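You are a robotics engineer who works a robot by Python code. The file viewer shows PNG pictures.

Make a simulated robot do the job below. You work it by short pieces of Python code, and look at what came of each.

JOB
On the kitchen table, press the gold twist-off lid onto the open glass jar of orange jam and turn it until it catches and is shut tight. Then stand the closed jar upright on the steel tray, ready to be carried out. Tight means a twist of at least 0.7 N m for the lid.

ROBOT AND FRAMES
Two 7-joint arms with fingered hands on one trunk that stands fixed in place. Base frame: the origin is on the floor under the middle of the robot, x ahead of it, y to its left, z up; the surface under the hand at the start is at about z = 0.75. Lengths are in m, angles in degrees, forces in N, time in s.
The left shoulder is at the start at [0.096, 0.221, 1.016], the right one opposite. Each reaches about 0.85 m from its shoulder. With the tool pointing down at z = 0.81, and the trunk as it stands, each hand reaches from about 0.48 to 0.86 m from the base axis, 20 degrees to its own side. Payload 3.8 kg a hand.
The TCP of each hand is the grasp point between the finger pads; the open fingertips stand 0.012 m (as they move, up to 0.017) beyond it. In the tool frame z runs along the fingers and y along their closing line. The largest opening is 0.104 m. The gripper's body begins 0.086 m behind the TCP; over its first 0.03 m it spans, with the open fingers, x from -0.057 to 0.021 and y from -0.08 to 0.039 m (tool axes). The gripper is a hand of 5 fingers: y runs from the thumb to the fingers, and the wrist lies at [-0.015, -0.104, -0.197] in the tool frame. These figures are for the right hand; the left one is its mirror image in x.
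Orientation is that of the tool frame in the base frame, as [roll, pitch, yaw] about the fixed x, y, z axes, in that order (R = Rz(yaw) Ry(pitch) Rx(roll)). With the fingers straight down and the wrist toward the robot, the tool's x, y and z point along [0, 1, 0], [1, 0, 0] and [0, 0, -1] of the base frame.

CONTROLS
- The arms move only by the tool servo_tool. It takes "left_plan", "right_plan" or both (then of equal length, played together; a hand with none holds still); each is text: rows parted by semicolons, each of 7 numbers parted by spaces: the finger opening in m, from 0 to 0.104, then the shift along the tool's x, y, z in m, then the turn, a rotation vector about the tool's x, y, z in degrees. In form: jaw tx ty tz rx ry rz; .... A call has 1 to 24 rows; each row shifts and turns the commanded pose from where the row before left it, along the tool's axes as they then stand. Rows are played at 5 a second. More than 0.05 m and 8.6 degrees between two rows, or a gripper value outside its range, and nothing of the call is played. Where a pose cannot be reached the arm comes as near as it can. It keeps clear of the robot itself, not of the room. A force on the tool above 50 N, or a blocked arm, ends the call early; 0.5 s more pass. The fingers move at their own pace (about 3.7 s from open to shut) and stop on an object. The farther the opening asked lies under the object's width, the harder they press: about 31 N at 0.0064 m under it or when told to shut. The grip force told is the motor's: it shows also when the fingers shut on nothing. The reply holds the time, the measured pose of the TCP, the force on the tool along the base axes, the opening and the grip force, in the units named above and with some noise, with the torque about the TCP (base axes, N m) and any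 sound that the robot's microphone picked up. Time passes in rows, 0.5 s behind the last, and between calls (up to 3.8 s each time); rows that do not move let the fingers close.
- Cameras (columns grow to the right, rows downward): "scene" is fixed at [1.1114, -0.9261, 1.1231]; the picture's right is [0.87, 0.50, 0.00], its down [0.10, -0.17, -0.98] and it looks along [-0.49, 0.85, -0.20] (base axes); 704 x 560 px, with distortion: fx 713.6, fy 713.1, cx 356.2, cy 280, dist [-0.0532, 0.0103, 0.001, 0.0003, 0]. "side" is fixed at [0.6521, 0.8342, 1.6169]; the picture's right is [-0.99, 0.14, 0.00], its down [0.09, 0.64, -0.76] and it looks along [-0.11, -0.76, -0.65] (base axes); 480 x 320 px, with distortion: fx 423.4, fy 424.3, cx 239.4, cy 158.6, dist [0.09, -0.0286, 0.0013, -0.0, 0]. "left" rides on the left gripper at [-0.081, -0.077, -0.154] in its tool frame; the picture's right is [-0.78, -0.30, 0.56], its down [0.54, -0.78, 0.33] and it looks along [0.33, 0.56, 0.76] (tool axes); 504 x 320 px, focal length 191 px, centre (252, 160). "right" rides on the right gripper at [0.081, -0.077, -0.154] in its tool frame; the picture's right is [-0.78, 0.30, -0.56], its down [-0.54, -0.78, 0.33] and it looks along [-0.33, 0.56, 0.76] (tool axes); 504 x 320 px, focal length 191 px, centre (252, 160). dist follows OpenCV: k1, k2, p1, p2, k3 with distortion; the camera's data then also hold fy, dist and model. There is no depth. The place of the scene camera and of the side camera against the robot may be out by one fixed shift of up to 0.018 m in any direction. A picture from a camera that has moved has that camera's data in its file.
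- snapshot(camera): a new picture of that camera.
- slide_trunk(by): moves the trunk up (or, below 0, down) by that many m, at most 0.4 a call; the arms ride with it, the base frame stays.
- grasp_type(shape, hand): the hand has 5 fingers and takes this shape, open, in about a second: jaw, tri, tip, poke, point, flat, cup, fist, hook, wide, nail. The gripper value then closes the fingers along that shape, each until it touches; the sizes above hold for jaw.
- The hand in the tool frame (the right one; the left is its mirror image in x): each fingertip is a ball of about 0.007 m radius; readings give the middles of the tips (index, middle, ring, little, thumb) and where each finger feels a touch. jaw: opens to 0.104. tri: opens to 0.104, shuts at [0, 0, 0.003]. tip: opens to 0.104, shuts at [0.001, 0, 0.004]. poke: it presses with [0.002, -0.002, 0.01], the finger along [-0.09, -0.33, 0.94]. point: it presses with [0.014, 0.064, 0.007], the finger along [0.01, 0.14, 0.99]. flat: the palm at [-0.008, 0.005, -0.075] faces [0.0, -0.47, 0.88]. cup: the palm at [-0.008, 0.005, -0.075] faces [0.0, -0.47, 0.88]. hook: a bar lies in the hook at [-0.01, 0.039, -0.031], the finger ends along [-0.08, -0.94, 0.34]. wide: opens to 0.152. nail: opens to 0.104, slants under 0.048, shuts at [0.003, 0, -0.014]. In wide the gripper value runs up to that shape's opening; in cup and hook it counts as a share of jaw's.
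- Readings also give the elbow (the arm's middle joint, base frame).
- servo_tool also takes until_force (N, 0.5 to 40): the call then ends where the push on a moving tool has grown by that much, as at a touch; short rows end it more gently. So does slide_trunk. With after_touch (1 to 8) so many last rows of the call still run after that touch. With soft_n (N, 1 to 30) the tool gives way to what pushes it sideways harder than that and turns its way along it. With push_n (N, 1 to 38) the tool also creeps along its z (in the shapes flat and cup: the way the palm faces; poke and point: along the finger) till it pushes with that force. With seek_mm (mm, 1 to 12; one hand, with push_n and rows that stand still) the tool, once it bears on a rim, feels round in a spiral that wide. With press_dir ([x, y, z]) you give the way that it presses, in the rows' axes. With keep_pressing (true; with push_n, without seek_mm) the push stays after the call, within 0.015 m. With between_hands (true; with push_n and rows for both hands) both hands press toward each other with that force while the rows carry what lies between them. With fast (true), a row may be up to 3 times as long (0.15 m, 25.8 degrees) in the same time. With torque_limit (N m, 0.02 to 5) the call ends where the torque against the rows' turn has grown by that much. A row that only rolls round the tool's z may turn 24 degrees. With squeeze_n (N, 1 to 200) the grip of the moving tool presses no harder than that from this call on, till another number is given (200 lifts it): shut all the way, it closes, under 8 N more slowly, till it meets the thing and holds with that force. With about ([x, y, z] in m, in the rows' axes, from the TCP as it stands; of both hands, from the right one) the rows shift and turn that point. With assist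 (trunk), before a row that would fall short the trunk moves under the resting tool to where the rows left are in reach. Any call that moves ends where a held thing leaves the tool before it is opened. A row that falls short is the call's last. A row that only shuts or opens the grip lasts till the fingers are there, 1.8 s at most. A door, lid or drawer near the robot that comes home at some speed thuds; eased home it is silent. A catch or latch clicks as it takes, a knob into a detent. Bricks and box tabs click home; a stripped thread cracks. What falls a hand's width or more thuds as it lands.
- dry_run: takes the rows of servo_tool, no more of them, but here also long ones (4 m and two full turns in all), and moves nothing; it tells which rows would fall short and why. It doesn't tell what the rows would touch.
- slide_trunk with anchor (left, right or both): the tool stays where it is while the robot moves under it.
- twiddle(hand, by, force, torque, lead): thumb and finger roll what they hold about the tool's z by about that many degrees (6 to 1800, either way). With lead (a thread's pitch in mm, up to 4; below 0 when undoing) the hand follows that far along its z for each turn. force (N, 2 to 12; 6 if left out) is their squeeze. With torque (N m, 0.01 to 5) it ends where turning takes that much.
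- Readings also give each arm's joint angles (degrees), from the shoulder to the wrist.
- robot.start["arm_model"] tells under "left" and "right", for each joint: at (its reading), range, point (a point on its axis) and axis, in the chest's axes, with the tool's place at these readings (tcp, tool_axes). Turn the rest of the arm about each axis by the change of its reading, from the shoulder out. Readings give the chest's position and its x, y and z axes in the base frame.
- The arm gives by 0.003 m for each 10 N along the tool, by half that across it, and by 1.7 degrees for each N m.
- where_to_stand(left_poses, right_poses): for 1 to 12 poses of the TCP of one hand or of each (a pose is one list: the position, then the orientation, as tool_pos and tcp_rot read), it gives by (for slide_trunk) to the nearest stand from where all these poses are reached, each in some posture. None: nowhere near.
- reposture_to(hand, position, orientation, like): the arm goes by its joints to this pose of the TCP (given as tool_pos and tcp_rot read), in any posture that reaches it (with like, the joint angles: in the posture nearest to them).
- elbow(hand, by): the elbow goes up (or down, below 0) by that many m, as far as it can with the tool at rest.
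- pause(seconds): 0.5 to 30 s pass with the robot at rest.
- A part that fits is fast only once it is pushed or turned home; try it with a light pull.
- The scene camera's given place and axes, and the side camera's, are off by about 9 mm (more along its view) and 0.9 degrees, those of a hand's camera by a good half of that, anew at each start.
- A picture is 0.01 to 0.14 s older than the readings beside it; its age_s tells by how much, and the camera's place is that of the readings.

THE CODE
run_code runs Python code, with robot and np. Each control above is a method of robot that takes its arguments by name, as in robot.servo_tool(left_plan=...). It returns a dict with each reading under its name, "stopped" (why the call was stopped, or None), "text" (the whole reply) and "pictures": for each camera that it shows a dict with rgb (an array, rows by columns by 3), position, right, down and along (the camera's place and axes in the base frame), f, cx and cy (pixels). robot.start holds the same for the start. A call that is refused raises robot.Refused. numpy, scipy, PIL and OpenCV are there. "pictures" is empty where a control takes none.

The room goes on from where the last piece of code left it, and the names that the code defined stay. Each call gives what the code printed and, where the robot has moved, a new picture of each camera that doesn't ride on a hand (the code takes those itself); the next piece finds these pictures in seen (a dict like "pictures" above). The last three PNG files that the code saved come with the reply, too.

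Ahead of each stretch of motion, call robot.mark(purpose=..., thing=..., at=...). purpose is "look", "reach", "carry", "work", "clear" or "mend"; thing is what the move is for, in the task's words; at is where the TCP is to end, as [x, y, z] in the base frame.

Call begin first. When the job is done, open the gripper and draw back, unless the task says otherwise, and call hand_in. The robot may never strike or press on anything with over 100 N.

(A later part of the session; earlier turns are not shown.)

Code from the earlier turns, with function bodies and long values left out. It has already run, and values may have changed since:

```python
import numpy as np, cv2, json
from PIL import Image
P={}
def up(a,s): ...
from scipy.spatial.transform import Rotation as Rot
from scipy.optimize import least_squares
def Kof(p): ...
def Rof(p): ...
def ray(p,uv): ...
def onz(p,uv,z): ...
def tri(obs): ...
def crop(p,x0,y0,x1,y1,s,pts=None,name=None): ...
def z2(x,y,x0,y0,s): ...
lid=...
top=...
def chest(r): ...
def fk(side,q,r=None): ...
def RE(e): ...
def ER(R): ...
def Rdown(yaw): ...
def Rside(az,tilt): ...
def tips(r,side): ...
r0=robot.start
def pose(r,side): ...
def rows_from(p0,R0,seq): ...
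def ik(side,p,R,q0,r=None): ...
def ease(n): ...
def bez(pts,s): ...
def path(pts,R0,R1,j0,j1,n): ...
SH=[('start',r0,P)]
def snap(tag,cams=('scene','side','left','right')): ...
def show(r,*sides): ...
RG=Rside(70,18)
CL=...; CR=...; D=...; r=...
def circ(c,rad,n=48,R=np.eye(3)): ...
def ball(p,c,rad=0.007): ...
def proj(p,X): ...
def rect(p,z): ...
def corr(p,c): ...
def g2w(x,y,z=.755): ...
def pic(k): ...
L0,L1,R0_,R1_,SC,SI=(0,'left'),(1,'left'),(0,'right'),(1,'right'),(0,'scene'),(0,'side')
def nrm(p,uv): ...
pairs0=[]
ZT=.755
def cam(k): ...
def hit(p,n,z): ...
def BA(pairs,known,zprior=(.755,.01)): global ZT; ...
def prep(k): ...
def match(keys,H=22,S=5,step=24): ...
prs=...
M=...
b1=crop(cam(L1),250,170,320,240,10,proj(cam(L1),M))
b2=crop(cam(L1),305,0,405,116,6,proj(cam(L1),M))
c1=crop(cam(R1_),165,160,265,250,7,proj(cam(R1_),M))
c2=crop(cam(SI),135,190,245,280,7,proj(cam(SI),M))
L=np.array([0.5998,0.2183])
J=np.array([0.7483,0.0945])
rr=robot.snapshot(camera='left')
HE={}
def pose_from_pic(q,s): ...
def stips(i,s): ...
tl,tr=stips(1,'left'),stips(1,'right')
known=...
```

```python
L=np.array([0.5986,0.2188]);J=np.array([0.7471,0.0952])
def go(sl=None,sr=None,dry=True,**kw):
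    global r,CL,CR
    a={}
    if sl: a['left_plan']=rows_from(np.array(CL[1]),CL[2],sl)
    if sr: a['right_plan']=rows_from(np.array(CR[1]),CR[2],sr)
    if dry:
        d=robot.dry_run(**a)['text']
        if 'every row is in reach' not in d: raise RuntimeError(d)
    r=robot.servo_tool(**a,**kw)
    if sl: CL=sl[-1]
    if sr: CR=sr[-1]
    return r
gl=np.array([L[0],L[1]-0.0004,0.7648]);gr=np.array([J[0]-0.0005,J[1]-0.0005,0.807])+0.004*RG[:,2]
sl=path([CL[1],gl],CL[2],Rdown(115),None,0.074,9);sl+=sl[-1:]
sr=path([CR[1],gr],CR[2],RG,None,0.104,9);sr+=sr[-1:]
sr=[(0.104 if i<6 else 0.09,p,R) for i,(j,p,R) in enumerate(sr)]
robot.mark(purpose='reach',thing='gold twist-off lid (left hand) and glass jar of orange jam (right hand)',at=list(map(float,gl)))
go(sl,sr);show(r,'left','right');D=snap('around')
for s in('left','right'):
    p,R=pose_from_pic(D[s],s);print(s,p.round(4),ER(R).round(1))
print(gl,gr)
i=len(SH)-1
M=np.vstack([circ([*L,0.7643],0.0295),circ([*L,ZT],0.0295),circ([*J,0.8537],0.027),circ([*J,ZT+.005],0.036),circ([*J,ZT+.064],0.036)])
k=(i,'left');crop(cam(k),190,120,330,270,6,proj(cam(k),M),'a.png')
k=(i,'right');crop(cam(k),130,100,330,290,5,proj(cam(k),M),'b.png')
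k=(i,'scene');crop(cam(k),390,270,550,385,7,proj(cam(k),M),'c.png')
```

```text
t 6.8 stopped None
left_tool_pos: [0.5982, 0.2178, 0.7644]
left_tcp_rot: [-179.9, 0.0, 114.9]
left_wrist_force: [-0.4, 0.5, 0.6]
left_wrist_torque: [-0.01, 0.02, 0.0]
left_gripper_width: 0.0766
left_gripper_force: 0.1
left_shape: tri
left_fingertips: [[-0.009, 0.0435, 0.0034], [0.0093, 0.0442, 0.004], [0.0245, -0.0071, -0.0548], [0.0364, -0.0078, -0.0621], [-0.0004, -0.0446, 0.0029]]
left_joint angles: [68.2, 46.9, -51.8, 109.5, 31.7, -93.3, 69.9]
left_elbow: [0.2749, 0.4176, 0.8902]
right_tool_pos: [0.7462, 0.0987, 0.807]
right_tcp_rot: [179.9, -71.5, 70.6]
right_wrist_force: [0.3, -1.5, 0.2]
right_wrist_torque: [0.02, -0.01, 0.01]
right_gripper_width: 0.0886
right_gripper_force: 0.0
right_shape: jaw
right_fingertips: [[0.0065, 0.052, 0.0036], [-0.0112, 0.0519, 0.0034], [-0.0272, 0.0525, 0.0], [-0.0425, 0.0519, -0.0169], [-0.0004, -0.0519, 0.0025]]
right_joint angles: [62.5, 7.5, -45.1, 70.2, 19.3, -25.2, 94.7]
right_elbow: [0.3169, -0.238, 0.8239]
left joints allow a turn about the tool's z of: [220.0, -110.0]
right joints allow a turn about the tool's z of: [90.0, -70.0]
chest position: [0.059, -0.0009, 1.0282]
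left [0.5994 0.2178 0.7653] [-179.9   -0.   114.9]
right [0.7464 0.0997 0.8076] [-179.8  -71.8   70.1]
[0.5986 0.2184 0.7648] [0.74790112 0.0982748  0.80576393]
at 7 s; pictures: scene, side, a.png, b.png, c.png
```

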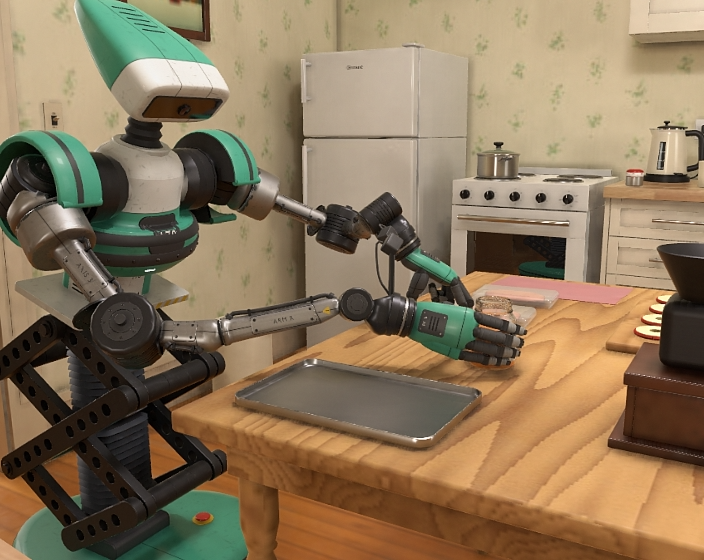

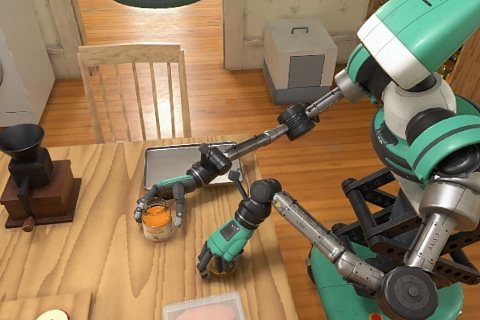

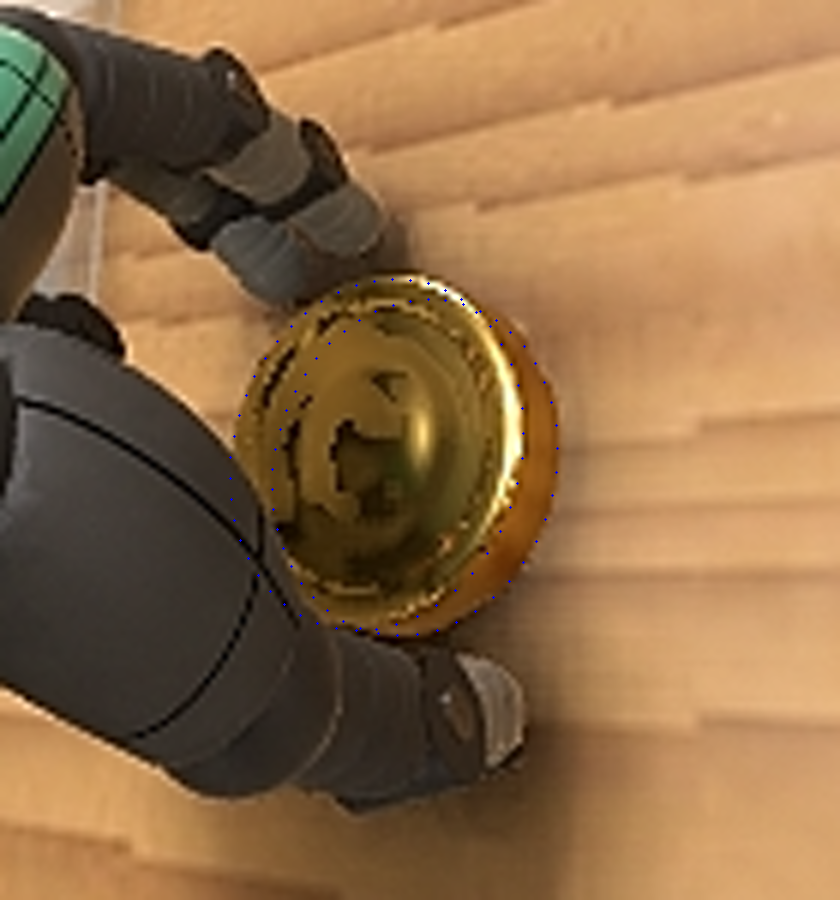

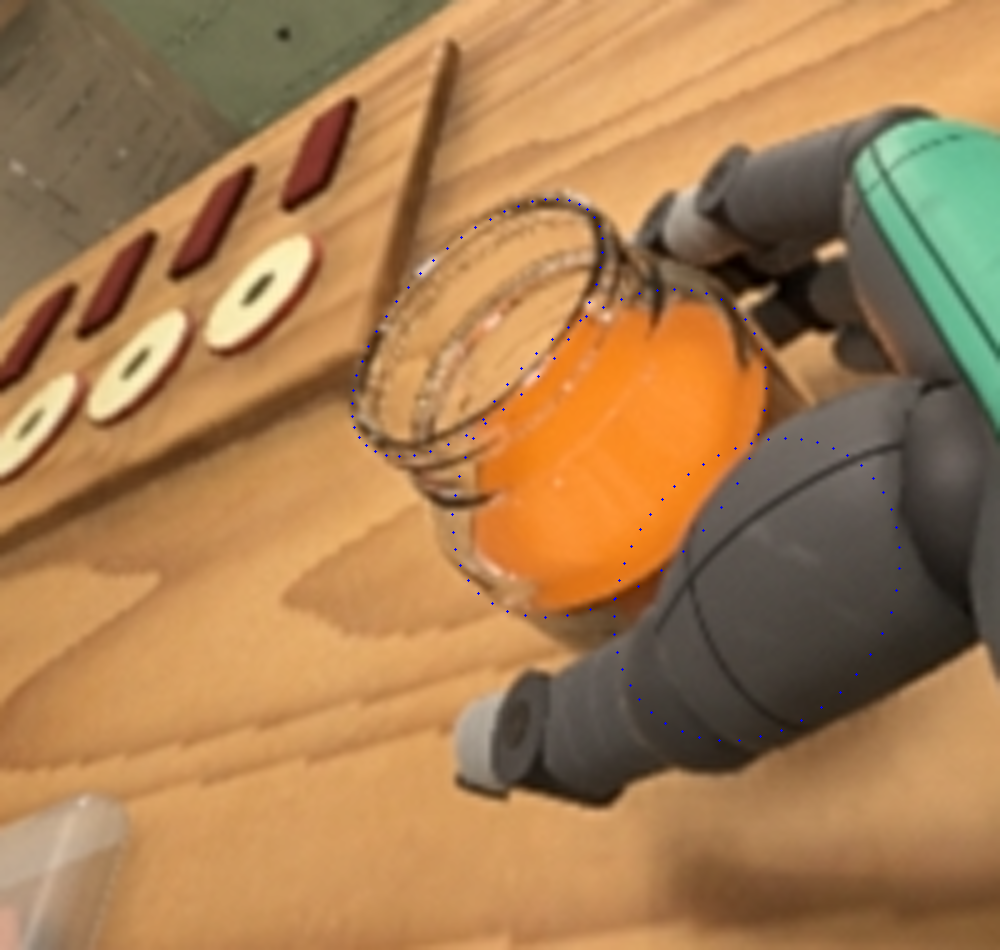

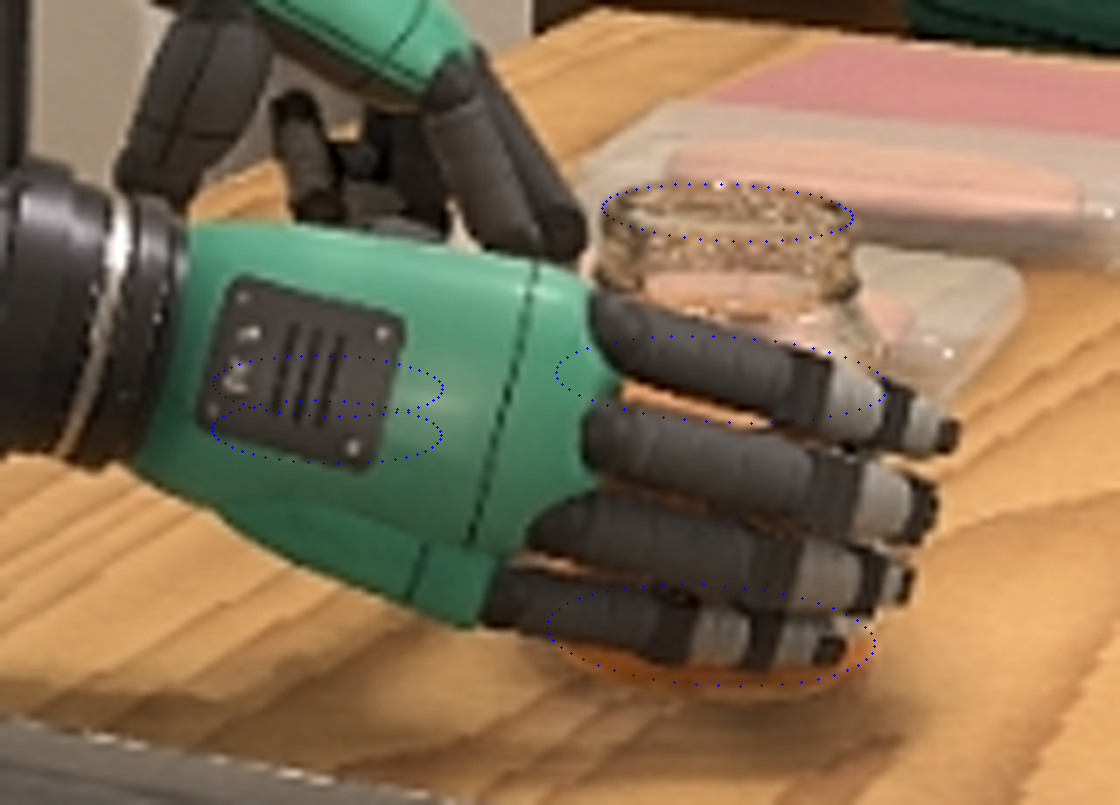

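```python
gl2=gl+np.array([-0.0003,0.0005,-0.0007]);gr2=gr+0.002*RG[:,1]
sl=[(0.066,gl2,CL[2])]+[(0.045,gl2,CL[2])]*4
sr=[(0.080,gr2,RG)]+[(0.058,gr2,RG)]*4
go(sl,sr);show(r,'left','right');D=snap('closed')
def poses():
    for s in('left','right'):
        p,R=pose_from_pic(D[s],s);print(s,p.round(4),ER(R).round(1))
poses()
i=len(SH)-1
k=(i,'left');crop(cam(k),190,120,330,270,6,proj(cam(k),M),'a.png')
k=(i,'right');crop(cam(k),130,100,330,290,5,proj(cam(k),M),'b.png')
k=(i,'scene');crop(cam(k),390,270,550,385,7,proj(cam(k),M),'c.png')
```

```text
t 8.9 stopped None
left_tool_pos: [0.5984, 0.2176, 0.7675]
left_tcp_rot: [-179.8, 0.0, 114.9]
left_wrist_force: [0.1, 0.1, 1.0]
left_mean force: [0.23, 0.23, 1.45]
left_wrist_torque: [-0.04, 0.01, -0.01]
left_gripper_width: 0.0517
left_gripper_force: 29.5
left_shape: tri
left_fingertips: [[-0.0091, 0.0335, 0.0042], [0.0084, 0.0328, 0.0039], [0.0246, -0.0064, -0.0648], [0.0362, -0.0063, -0.0694], [-0.0001, -0.0364, 0.0036]]
left_touch: [[-0.0087, 0.0279, 0.0042], [0.0062, 0.0272, 0.0043], -, -, [0.0004, -0.0302, 0.0041]]
left_joint angles: [68.1, 47.0, -51.7, 109.7, 31.9, -93.4, 69.9]
left_elbow: [0.2748, 0.4208, 0.8922]
right_tool_pos: [0.7496, 0.0988, 0.8057]
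right_tcp_rot: [179.6, -71.5, 70.9]
right_wrist_force: [0.1, 1.8, 1.5]
right_mean force: [0.1, 0.9, 0.19]
right_wrist_torque: [-0.05, -0.02, -0.03]
right_gripper_width: 0.063
right_gripper_force: 19.4
right_shape: jaw
right_fingertips: [[0.0066, 0.0388, 0.0038], [-0.011, 0.0401, 0.0042], [-0.0277, 0.0398, -0.0001], [-0.043, 0.0346, -0.0122], [0.0001, -0.04, 0.0029]]
right_touch: [[0.0056, 0.0349, -0.0001], [-0.0111, 0.0353, 0.0037], [-0.0268, 0.0343, 0.0005], -, [-0.0002, -0.0341, 0.0021]]
right_joint angles: [63.0, 7.4, -45.3, 69.4, 19.8, -24.8, 94.3]
right_elbow: [0.3173, -0.241, 0.824]
left joints allow a turn about the tool's z of: [220.0, -110.0]
right joints allow a turn about the tool's z of: [90.0, -70.0]
chest position: [0.059, -0.0008, 1.0282]
left [0.5991 0.2187 0.7644] [-179.9    0.   114.9]
right [0.7491 0.0991 0.8073] [-180.   -71.6   70.3]
at 9 s; pictures: scene, side, a.png, b.png, c.png
```

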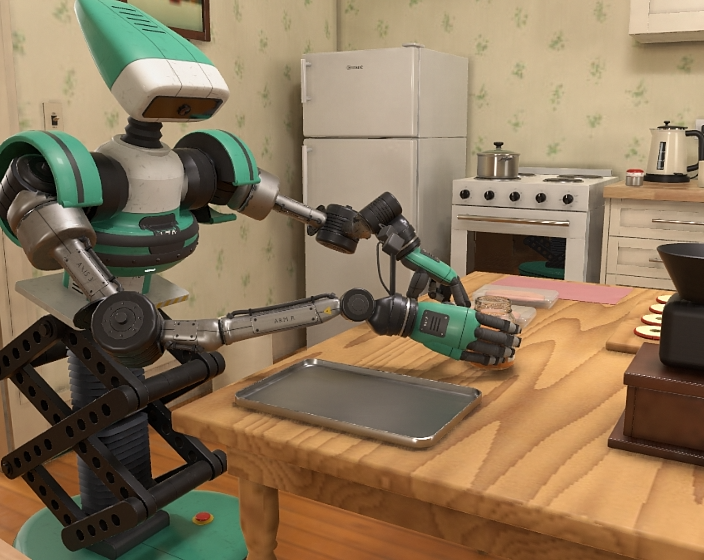

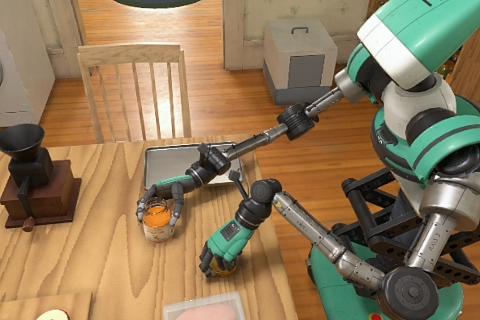

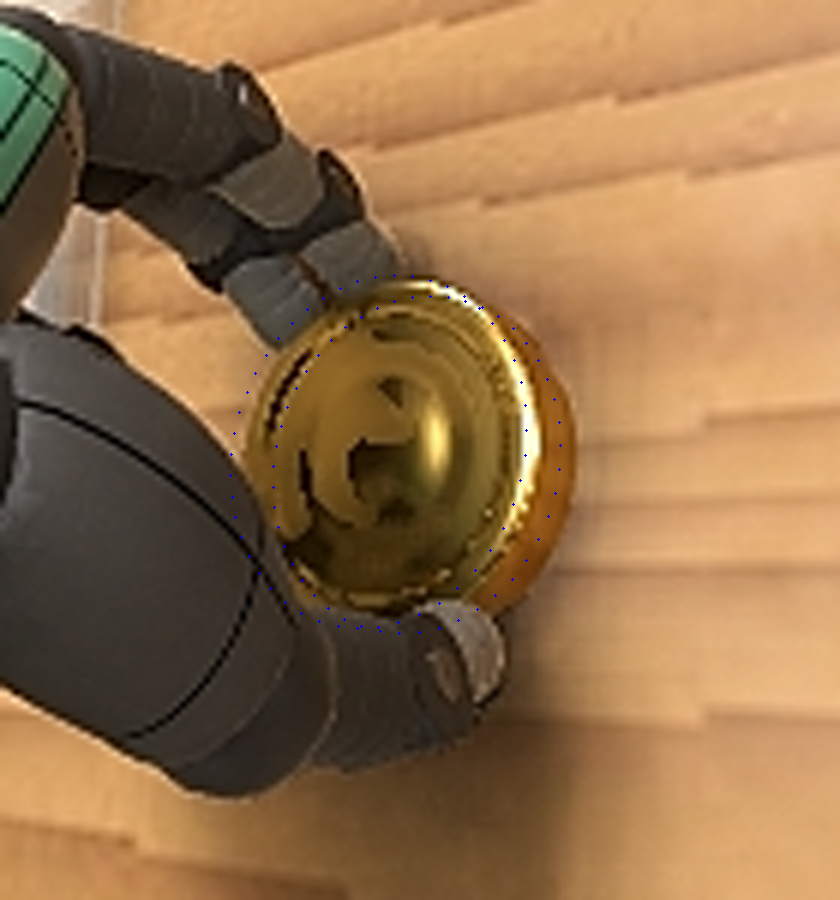

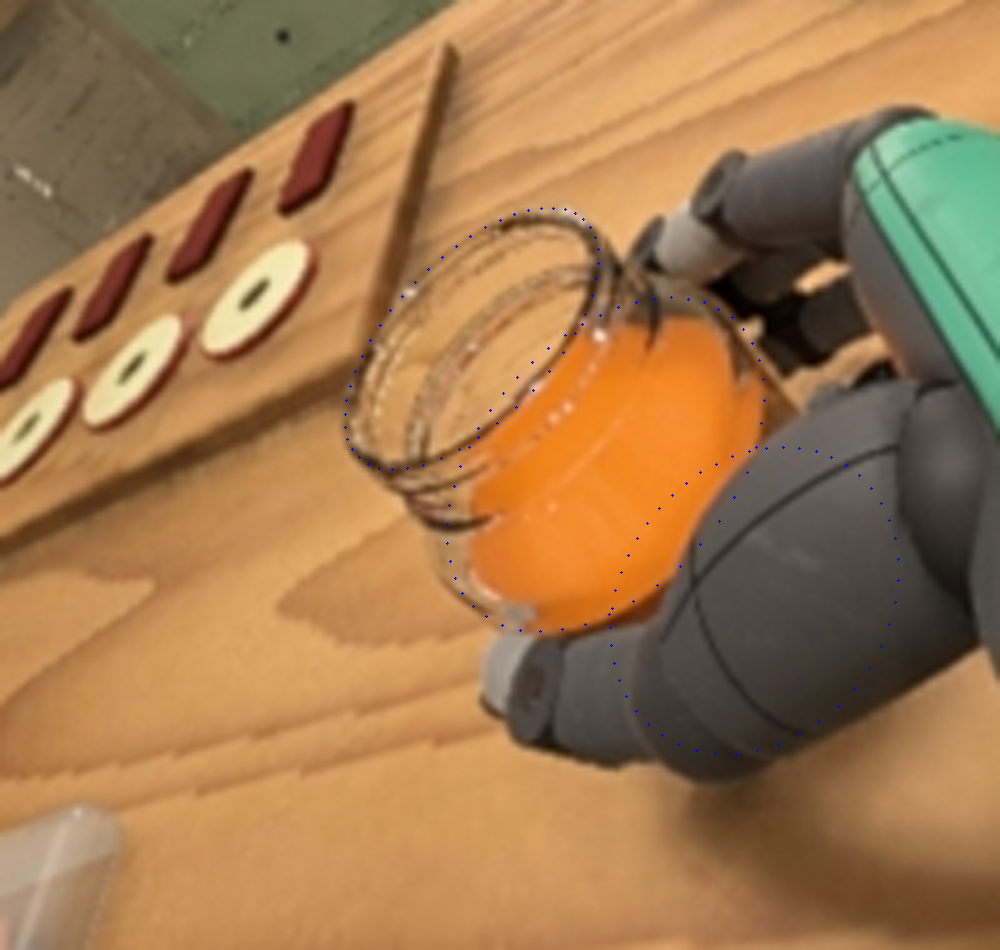

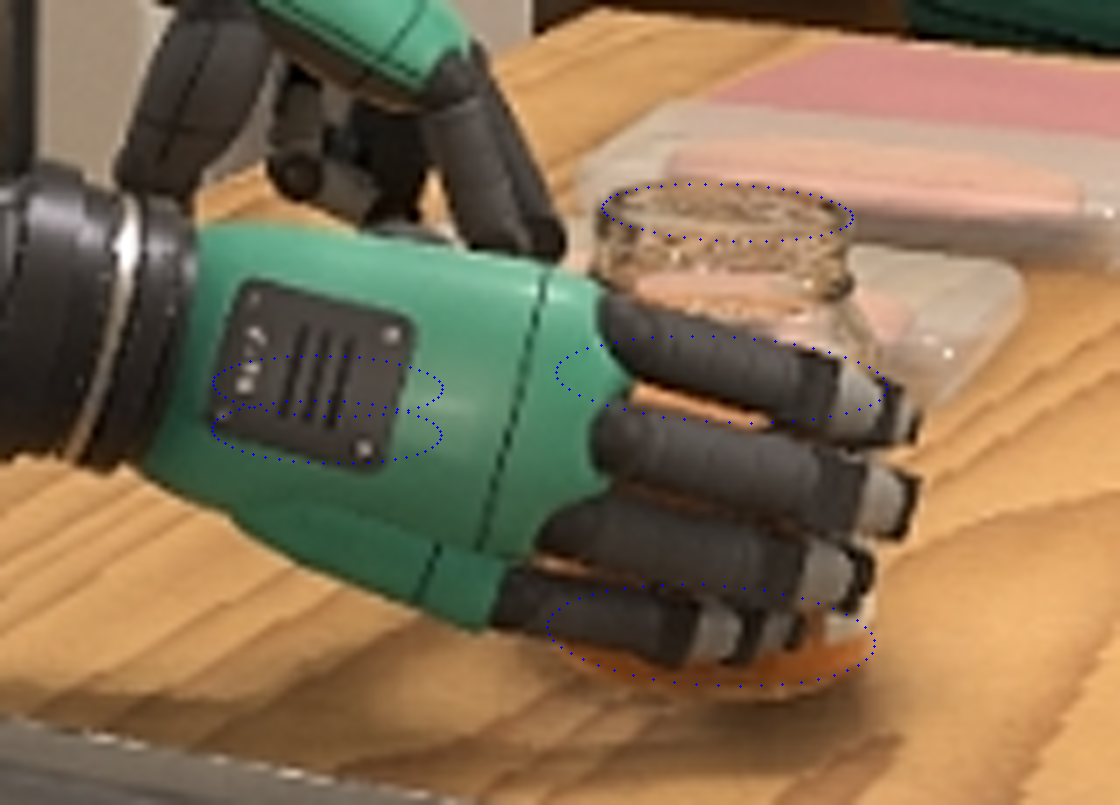

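```python
LT=np.array([-0.0023,-0.0012,0.0])   # lid top centre in the left tool frame
J=np.array([0.7465,0.0943])
R140=Rdown(140)
hov=np.array([*J,0.876])-R140@LT
sl=path([CL[1],[CL[1][0],CL[1][1],0.90],[0.715,0.122,0.925],hov],CL[2],R140,None,0.040,15);sl+=sl[-1:]
sr=[(0.048,CR[1],RG)]*len(sl)
robot.mark(purpose='carry',thing='gold twist-off lid',at=list(map(float,hov)))
go(sl,sr);show(r,'left','right');D=snap('hover');poses();print(hov)
for _ in range(3): print(robot.snapshot(camera='left')['pictures']['left']['position'])
def model():
    p,R=pose_from_pic(D['left'],'left')
    return np.vstack([circ(p+R@(LT+[0,0,.0005]),0.0293,R=R),circ(p+R@(LT+[0,0,.0124]),0.0295,R=R),circ([*J,0.8537],0.027),circ([*J,ZT+.064],0.036)])
def views(M):
    i=len(SH)-1
    k=(i,'left');crop(cam(k),200,130,340,270,7,None if M is None else proj(cam(k),M),'a.png')
    k=(i,'right');crop(cam(k),150,105,300,245,7,None if M is None else proj(cam(k),M),'b.png')
    k=(i,'scene');crop(cam(k),455,265,535,335,12,None if M is None else proj(cam(k),M),'c.png')
views(model())
```

```text
t 12.3 stopped None
left_tool_pos: [0.7449, 0.0975, 0.8791]
left_tcp_rot: [179.9, -0.2, 140.1]
left_wrist_force: [-0.4, -0.4, 0.1]
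left_wrist_torque: [0.0, 0.0, 0.01]
left_gripper_width: 0.0453
left_gripper_force: 25.4
left_shape: tri
left_fingertips: [[-0.0086, 0.0323, 0.0044], [0.0091, 0.0321, 0.0035], [0.0249, -0.0038, -0.0657], [0.0375, -0.0048, -0.0701], [-0.0001, -0.0364, 0.0036]]
left_touch: [[-0.0082, 0.0279, 0.0029], [0.0085, 0.0281, 0.0035], -, -, [0.0, -0.031, 0.0038]]
left_joint angles: [103.6, -1.8, -60.4, 37.1, 26.0, -98.0, 77.1]
left_elbow: [0.3873, 0.185, 1.0108]
right_tool_pos: [0.7493, 0.0988, 0.8058]
right_tcp_rot: [179.6, -71.4, 70.9]
right_wrist_force: [0.0, 1.7, 1.4]
right_wrist_torque: [-0.08, -0.06, 0.0]
right_gripper_width: 0.0552
right_gripper_force: 31.0
right_shape: jaw
right_fingertips: [[0.0052, 0.0384, 0.0043], [-0.011, 0.0401, 0.0042], [-0.0275, 0.0387, 0.0003], [-0.043, 0.0346, -0.0122], [0.0003, -0.0386, 0.0024]]
right_touch: [[0.0062, 0.0356, 0.0009], [-0.0119, 0.0357, 0.0037], [-0.0271, 0.0353, 0.0006], [-0.042, 0.03, -0.0084], [-0.0003, -0.0338, 0.002]]
right_joint angles: [63.0, 7.4, -45.3, 69.5, 19.8, -25.0, 94.3]
right_elbow: [0.3173, -0.241, 0.824]
left joints allow a turn about the tool's z of: [110.0, 0.0]
right joints allow a turn about the tool's z of: [90.0, -70.0]
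chest position: [0.059, -0.001, 1.028]
left [0.7451 0.0981 0.877 ] [179.9  -0.2 140.1]
right [0.7487 0.0991 0.8073] [180.  -71.6  70.3]
[0.74550944 0.09669766 0.876     ]
[ 0.7584 -0.0147  1.0305]
[ 0.7584 -0.0147  1.0305]
[ 0.7584 -0.0147  1.0305]
at 12 s; pictures: scene, side, a.png, b.png, c.png
```

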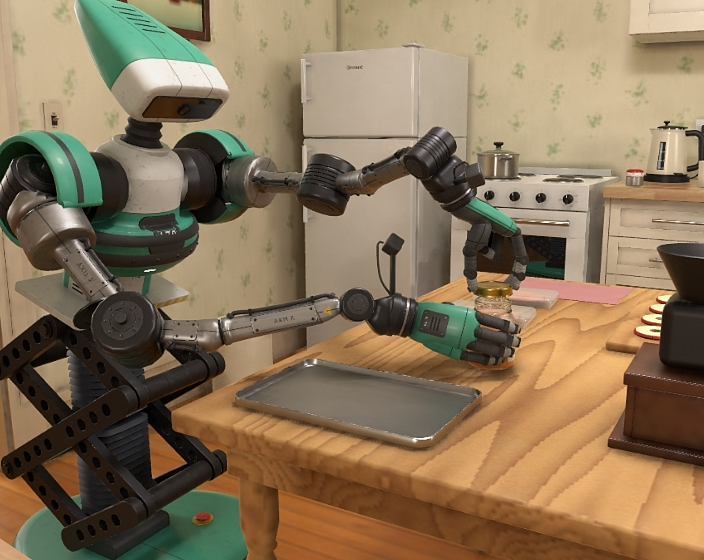

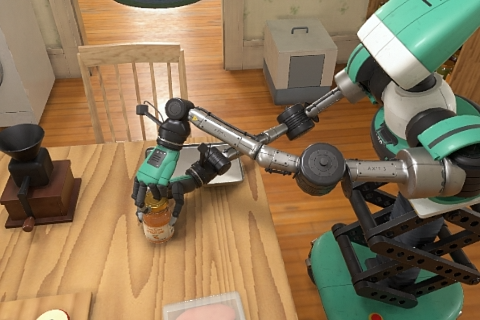

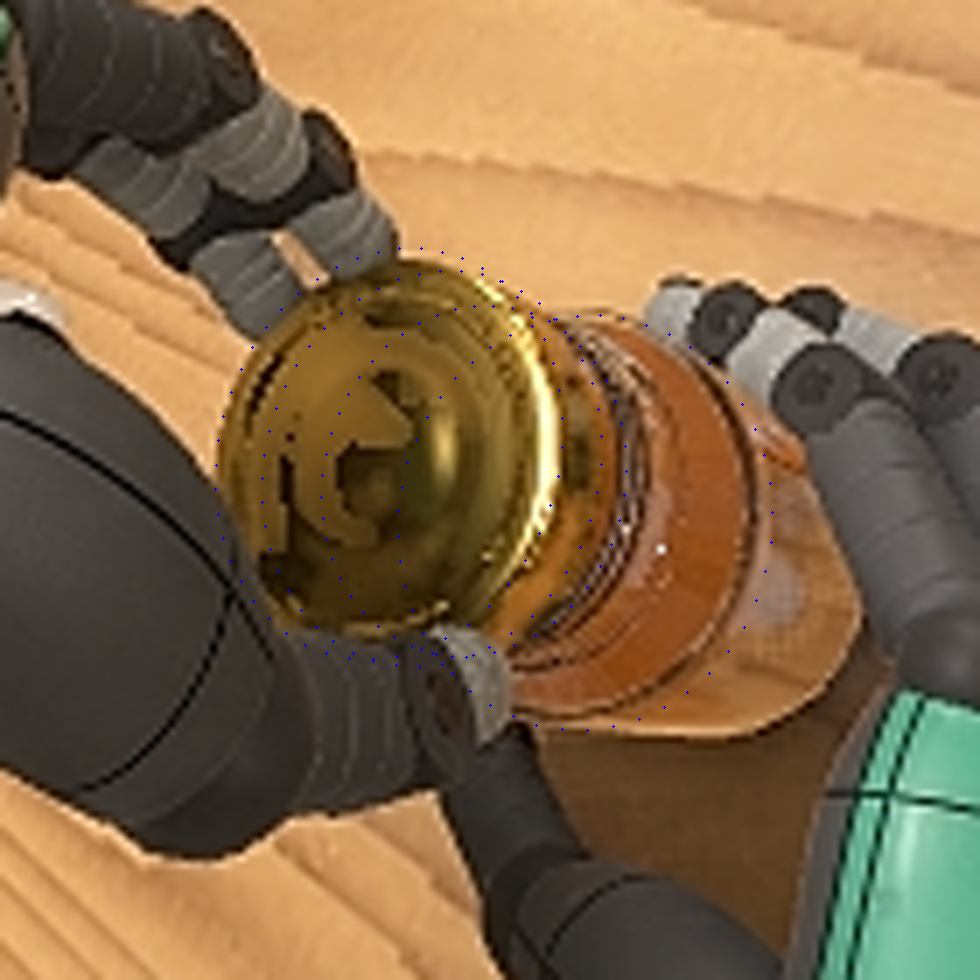

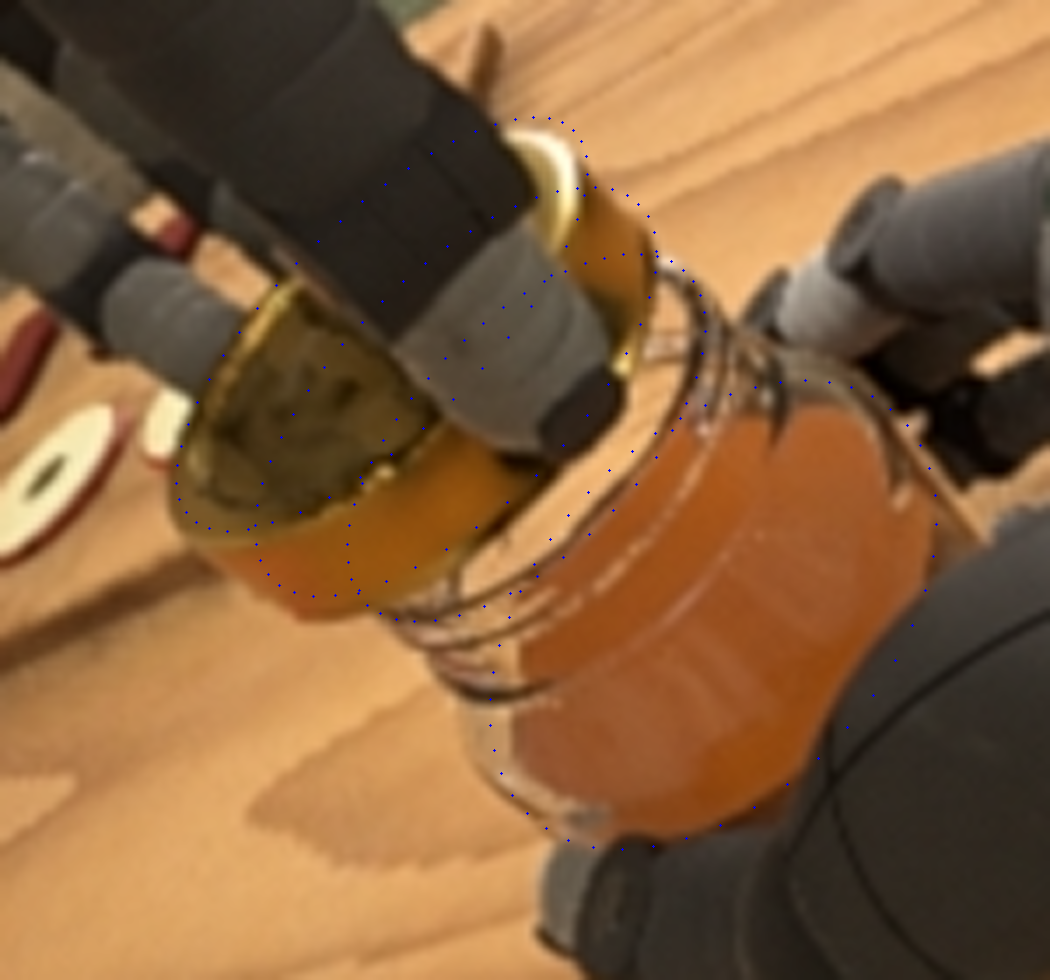

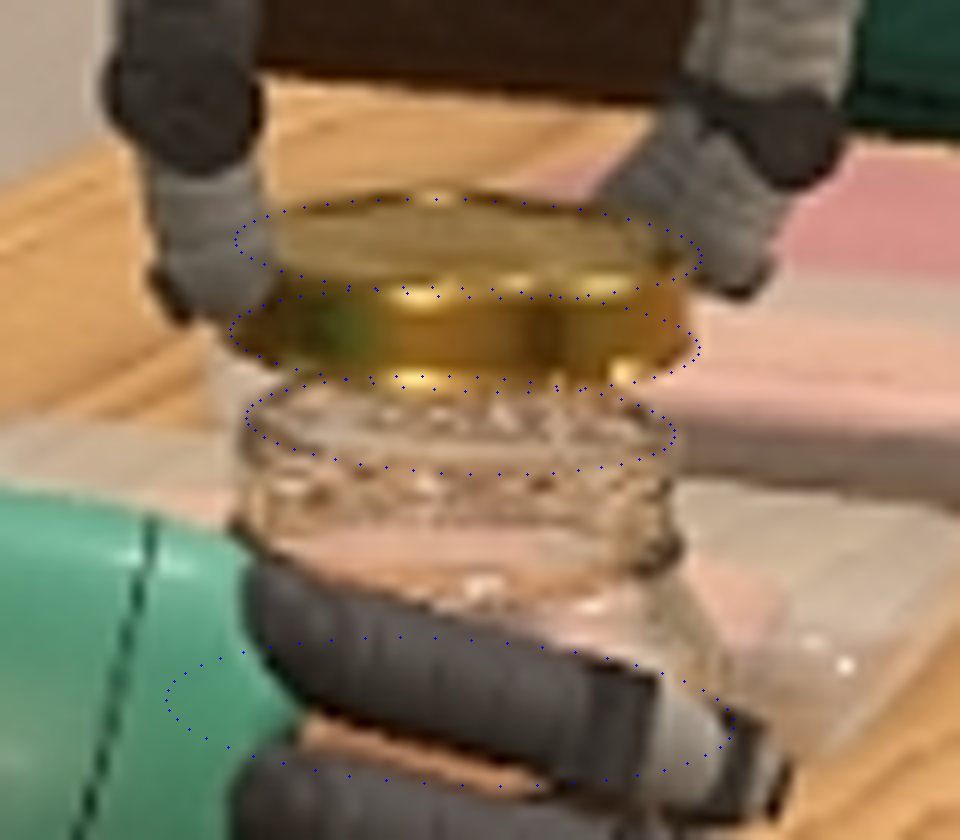

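```python
views(None)
```

```text
at 12 s; pictures: a.png, b.png, c.png
```

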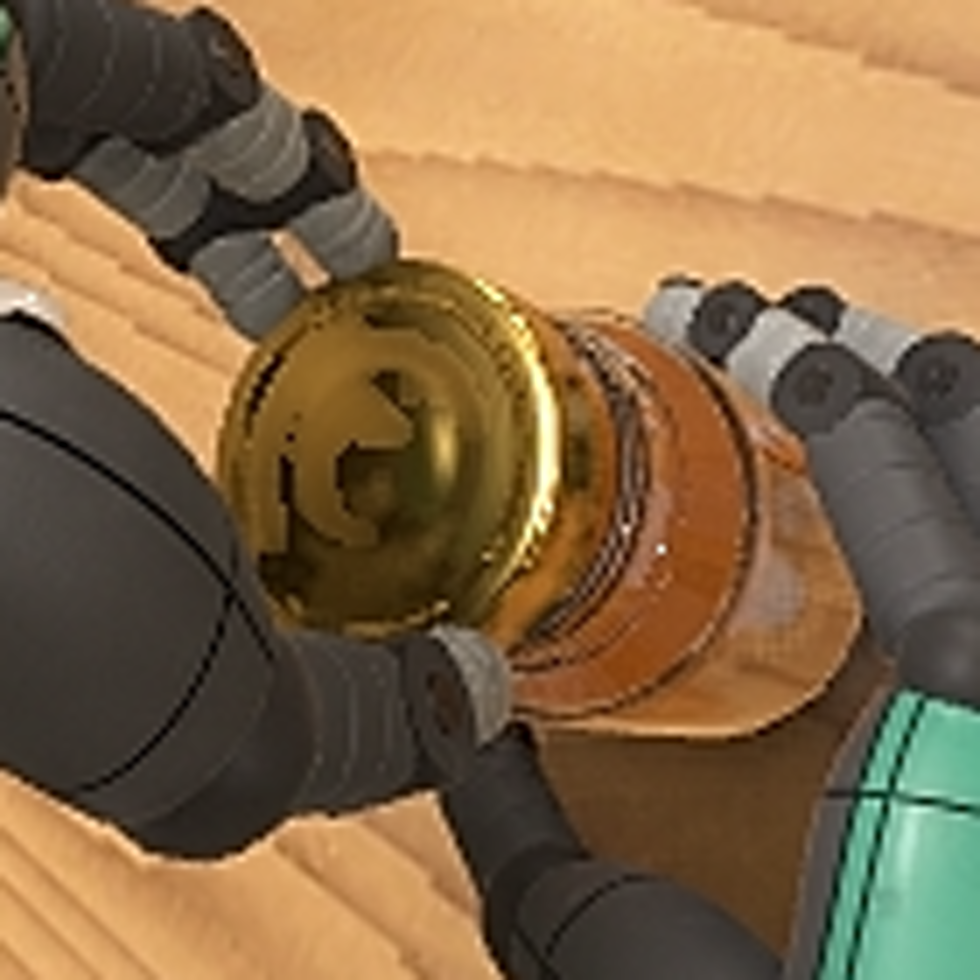

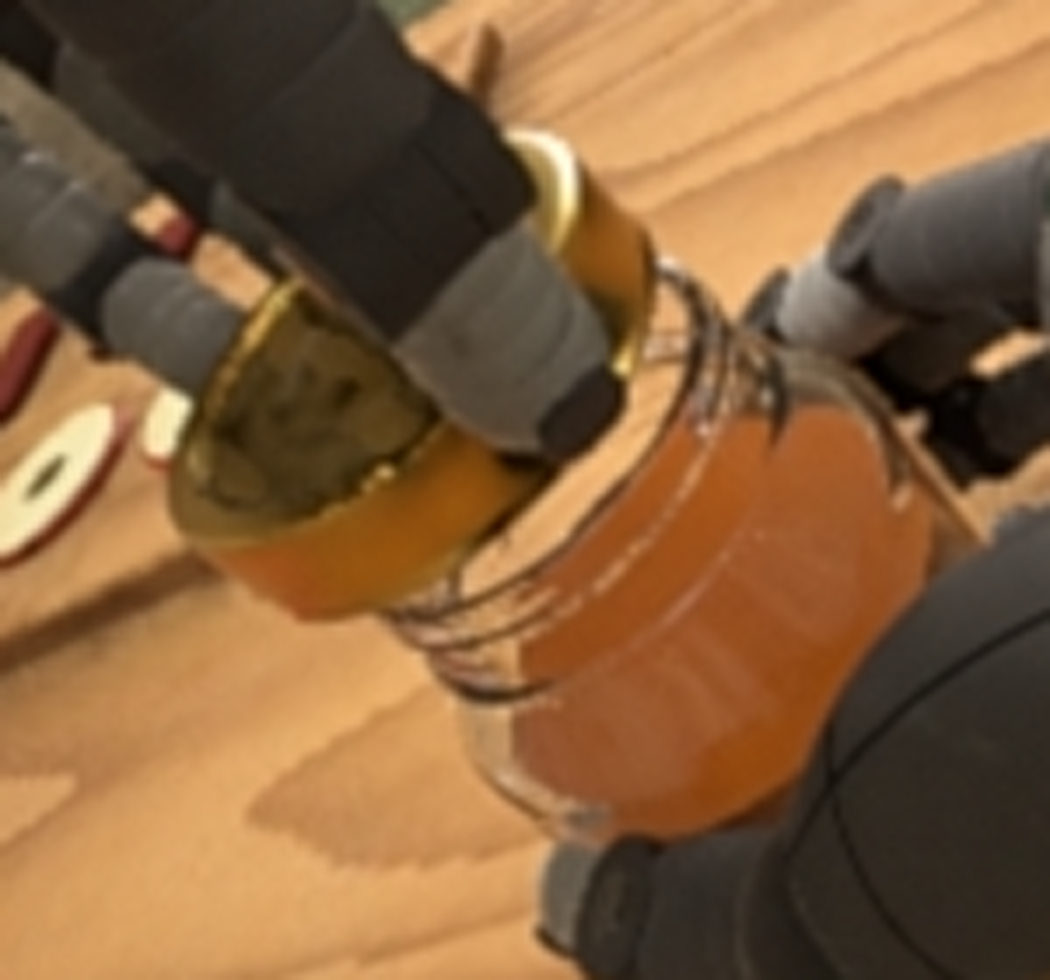

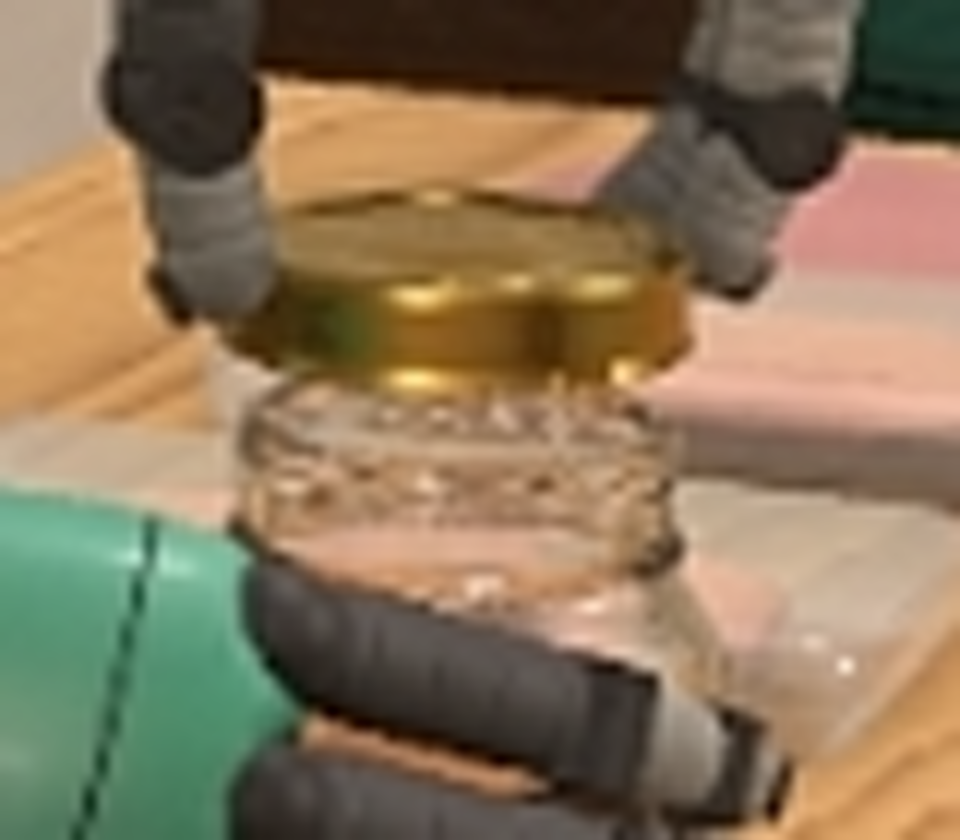

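```python
i=len(SH)-1;kl,kr,ks=(i,'left'),(i,'right'),(i,'scene')
ZL=lambda pts:np.array([z2(*p,200,130,7) for p in pts]);ZR=lambda pts:np.array([z2(*p,150,105,7) for p in pts]);ZS=lambda pts:np.array([z2(*p,455,265,12) for p in pts])
def sd(k,X,pts):
    h=cv2.convexHull((proj(cam(k),X)).astype(np.float32),returnPoints=False).ravel();Q=proj(cam(k),X)[h]
    E=np.roll(Q,-1,0)-Q;N=np.c_[E[:,1],-E[:,0]];N/=np.linalg.norm(N,axis=1)[:,None]
    if ((Q.mean(0)-Q)*N).sum(1).mean()>0:N=-N
    return ((pts[:,None]-Q[None])*N[None]).sum(2).max(1)
lo=[(kl,ZL([(218,465),(228,410),(250,365),(412,258),(460,268),(510,291),(560,328),(598,390),(615,460),(603,535),(560,605)])),
(kr,ZR([(168,485),(178,527),(235,578),(300,617),(335,620),(385,604),(465,563),(530,502),(640,350),(655,280),(640,222),(598,182),(570,146),(530,129),(225,357),(270,293)])),
(ks,ZS([(435,189),(340,194),(550,201),(692,320),(690,352),(640,380),(500,397),(420,394),(310,377),(240,353),(222,335)]))]
def lidX(x):
    R=Rot.from_rotvec([x[3],x[4],0]).as_matrix();c=x[:3]
    return np.vstack([circ(c+R@[0,0,dz],x[5]-dr,96,R) for dz,dr in((0,.0015),(-.0015,0.0002),(-.0115,0),(-.0125,.0004))])
s=least_squares(lambda x:np.r_[np.concatenate([sd(k,lidX(x),p) for k,p in lo]),x[3:5]/.05],[.746,.096,.877,0,0,.0295],x_scale=[.001]*3+[.02,.02,.001])
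lx=s.x;print('lid',lx[:3].round(4),np.degrees(lx[3:5]).round(1),lx[5],s.fun.round(1))
ro=[(kr,ZR([(668,257),(695,285),(706,325),(695,385),(665,440),(620,497),(560,555),(500,594),(440,616),(395,618)])),
(kl,ZL([(630,440),(630,490),(612,548),(575,603)])),(ks,ZS([(238,425),(672,440)]))]
s=least_squares(lambda x:np.r_[np.concatenate([sd(k,circ(x[:3],x[3],96),p) for k,p in ro]),(x[2]-.8535)/.001,(x[3]-.027)/.0005],[.746,.094,.8535,.027],x_scale=.001)
jx=s.x;print('rim',jx.round(4),s.fun.round(1))
print('lid - rim',(lx[:3]-jx[:3]).round(4))
p,R=pose_from_pic(D['left'],'left');print('LT',(R.T@(lx[:3]-p)).round(4))
```

```text
lid [0.7442 0.0959 0.8763] [0.9 0.2] 0.030270217578340336 [-0.8 -0.4 -0.6 -0.  -0.2  0.2  0.7  1.3  2.1  2.   0.9  0.7 -0.  -0.3
  0.2  0.5  0.1  0.5 -0.4 -0.4 -0.9 -1.1 -2.  -1.   0.5 -0.   0.5  0.6
  0.5  0.3 -0.   0.  -0.3 -0.2 -0.3 -0.5 -0.6 -0.7  0.3  0.1]
rim [0.7467 0.094  0.8539 0.027 ] [-0.1 -0.5 -0.1  0.2 -0.1 -0.4 -0.3 -0.2 -0.1  0.3  0.5  0.5  0.1 -0.
  0.9 -0.1  0.4  0.1]
lid - rim [-0.0025  0.0019  0.0225]
LT [-0.0008 -0.0023  0.0007]
at 12 s; pictures: none, as the robot has not moved
```

```python
LT=np.array([-0.0016,-0.0019,0.0005]);J=np.array([0.7467,0.094])
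b=np.array(CL[1])+[0.0018,-0.0024,0]
sl=[(0.036,b+[0,0,-dz],R140) for dz in (0.002,0.005,0.008,0.0105,0.0125,0.0145,0.0165,0.0185,0.020,0.0215,0.023,0.0245)]
robot.mark(purpose='carry',thing='gold twist-off lid',at=[float(b[0]),float(b[1]),0.858])
go(sl,until_force=4);show(r,'left','right');D=snap('set');poses()
print(robot.dry_run(left_plan='0.036 0 0 0 0 0 0')['text'])
views(None)
```

```text
t 14.6 stopped stopped in row 9 (left hand): the force on the tool changed by as much as was asked; the commanded pose now lies on the row's line, as far along as the tool got
left_tool_pos: [0.747, 0.0941, 0.8625]
left_tcp_rot: [-179.9, -0.1, 140.1]
left_wrist_force: [2.1, 1.5, 0.6]
left_wrist_torque: [0.0, -0.01, -0.03]
left_gripper_width: 0.0441
left_gripper_force: 31.0
left_shape: tri
left_fingertips: [[-0.0086, 0.0323, 0.0044], [0.0091, 0.0321, 0.0035], [0.0249, -0.0038, -0.0657], [0.0375, -0.0048, -0.0701], [0.0009, -0.0356, 0.0035]]
left_touch: [[-0.008, 0.0296, 0.0044], [0.0082, 0.0295, 0.0034], -, -, [-0.0002, -0.0309, 0.0049]]
left_joint angles: [103.3, -1.5, -64.2, 36.9, 29.2, -96.3, 79.1]
left_elbow: [0.3886, 0.1842, 1.0041]
right_tool_pos: [0.748, 0.0978, 0.8083]
right_tcp_rot: [179.6, -71.4, 70.9]
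right_wrist_force: [-0.6, 0.6, 2.0]
right_wrist_torque: [-0.06, -0.05, -0.01]
right_gripper_width: 0.0551
right_gripper_force: 30.8
right_shape: jaw
right_fingertips: [[0.0052, 0.0384, 0.0043], [-0.011, 0.0401, 0.0042], [-0.0275, 0.0387, 0.0003], [-0.043, 0.0346, -0.0122], [0.0003, -0.0386, 0.0024]]
right_touch: [[0.0064, 0.0351, 0.0], [-0.0116, 0.0362, 0.0033], [-0.0267, 0.0348, 0.0013], [-0.0415, 0.0299, -0.009], [-0.0001, -0.0334, 0.0017]]
right_joint angles: [63.0, 7.6, -45.3, 69.7, 19.8, -25.0, 94.3]
right_elbow: [0.3188, -0.2382, 0.8247]
left joints allow a turn about the tool's z of: [110.0, -10.0]
chest position: [0.0589, -0.0009, 1.0281]
stopped in row 9 (left hand): the force on the tool changed by as much as was asked; the commanded pose now lies on the row's line, as far along as the tool got
left [0.7462 0.0945 0.8619] [ 1.799e+02 -1.000e-01  1.401e+02]
right [0.7487 0.0989 0.8072] [-180.   -71.6   70.3]
every row is in reach
left fingertips at the last pose, as now bent (base frame): [[0.774, 0.113, 0.859], [0.76, 0.125, 0.859], [0.725, 0.107, 0.929], [0.715, 0.114, 0.933], [0.724, 0.068, 0.86]]
at 15 s; pictures: scene, side, a.png, b.png, c.png
```

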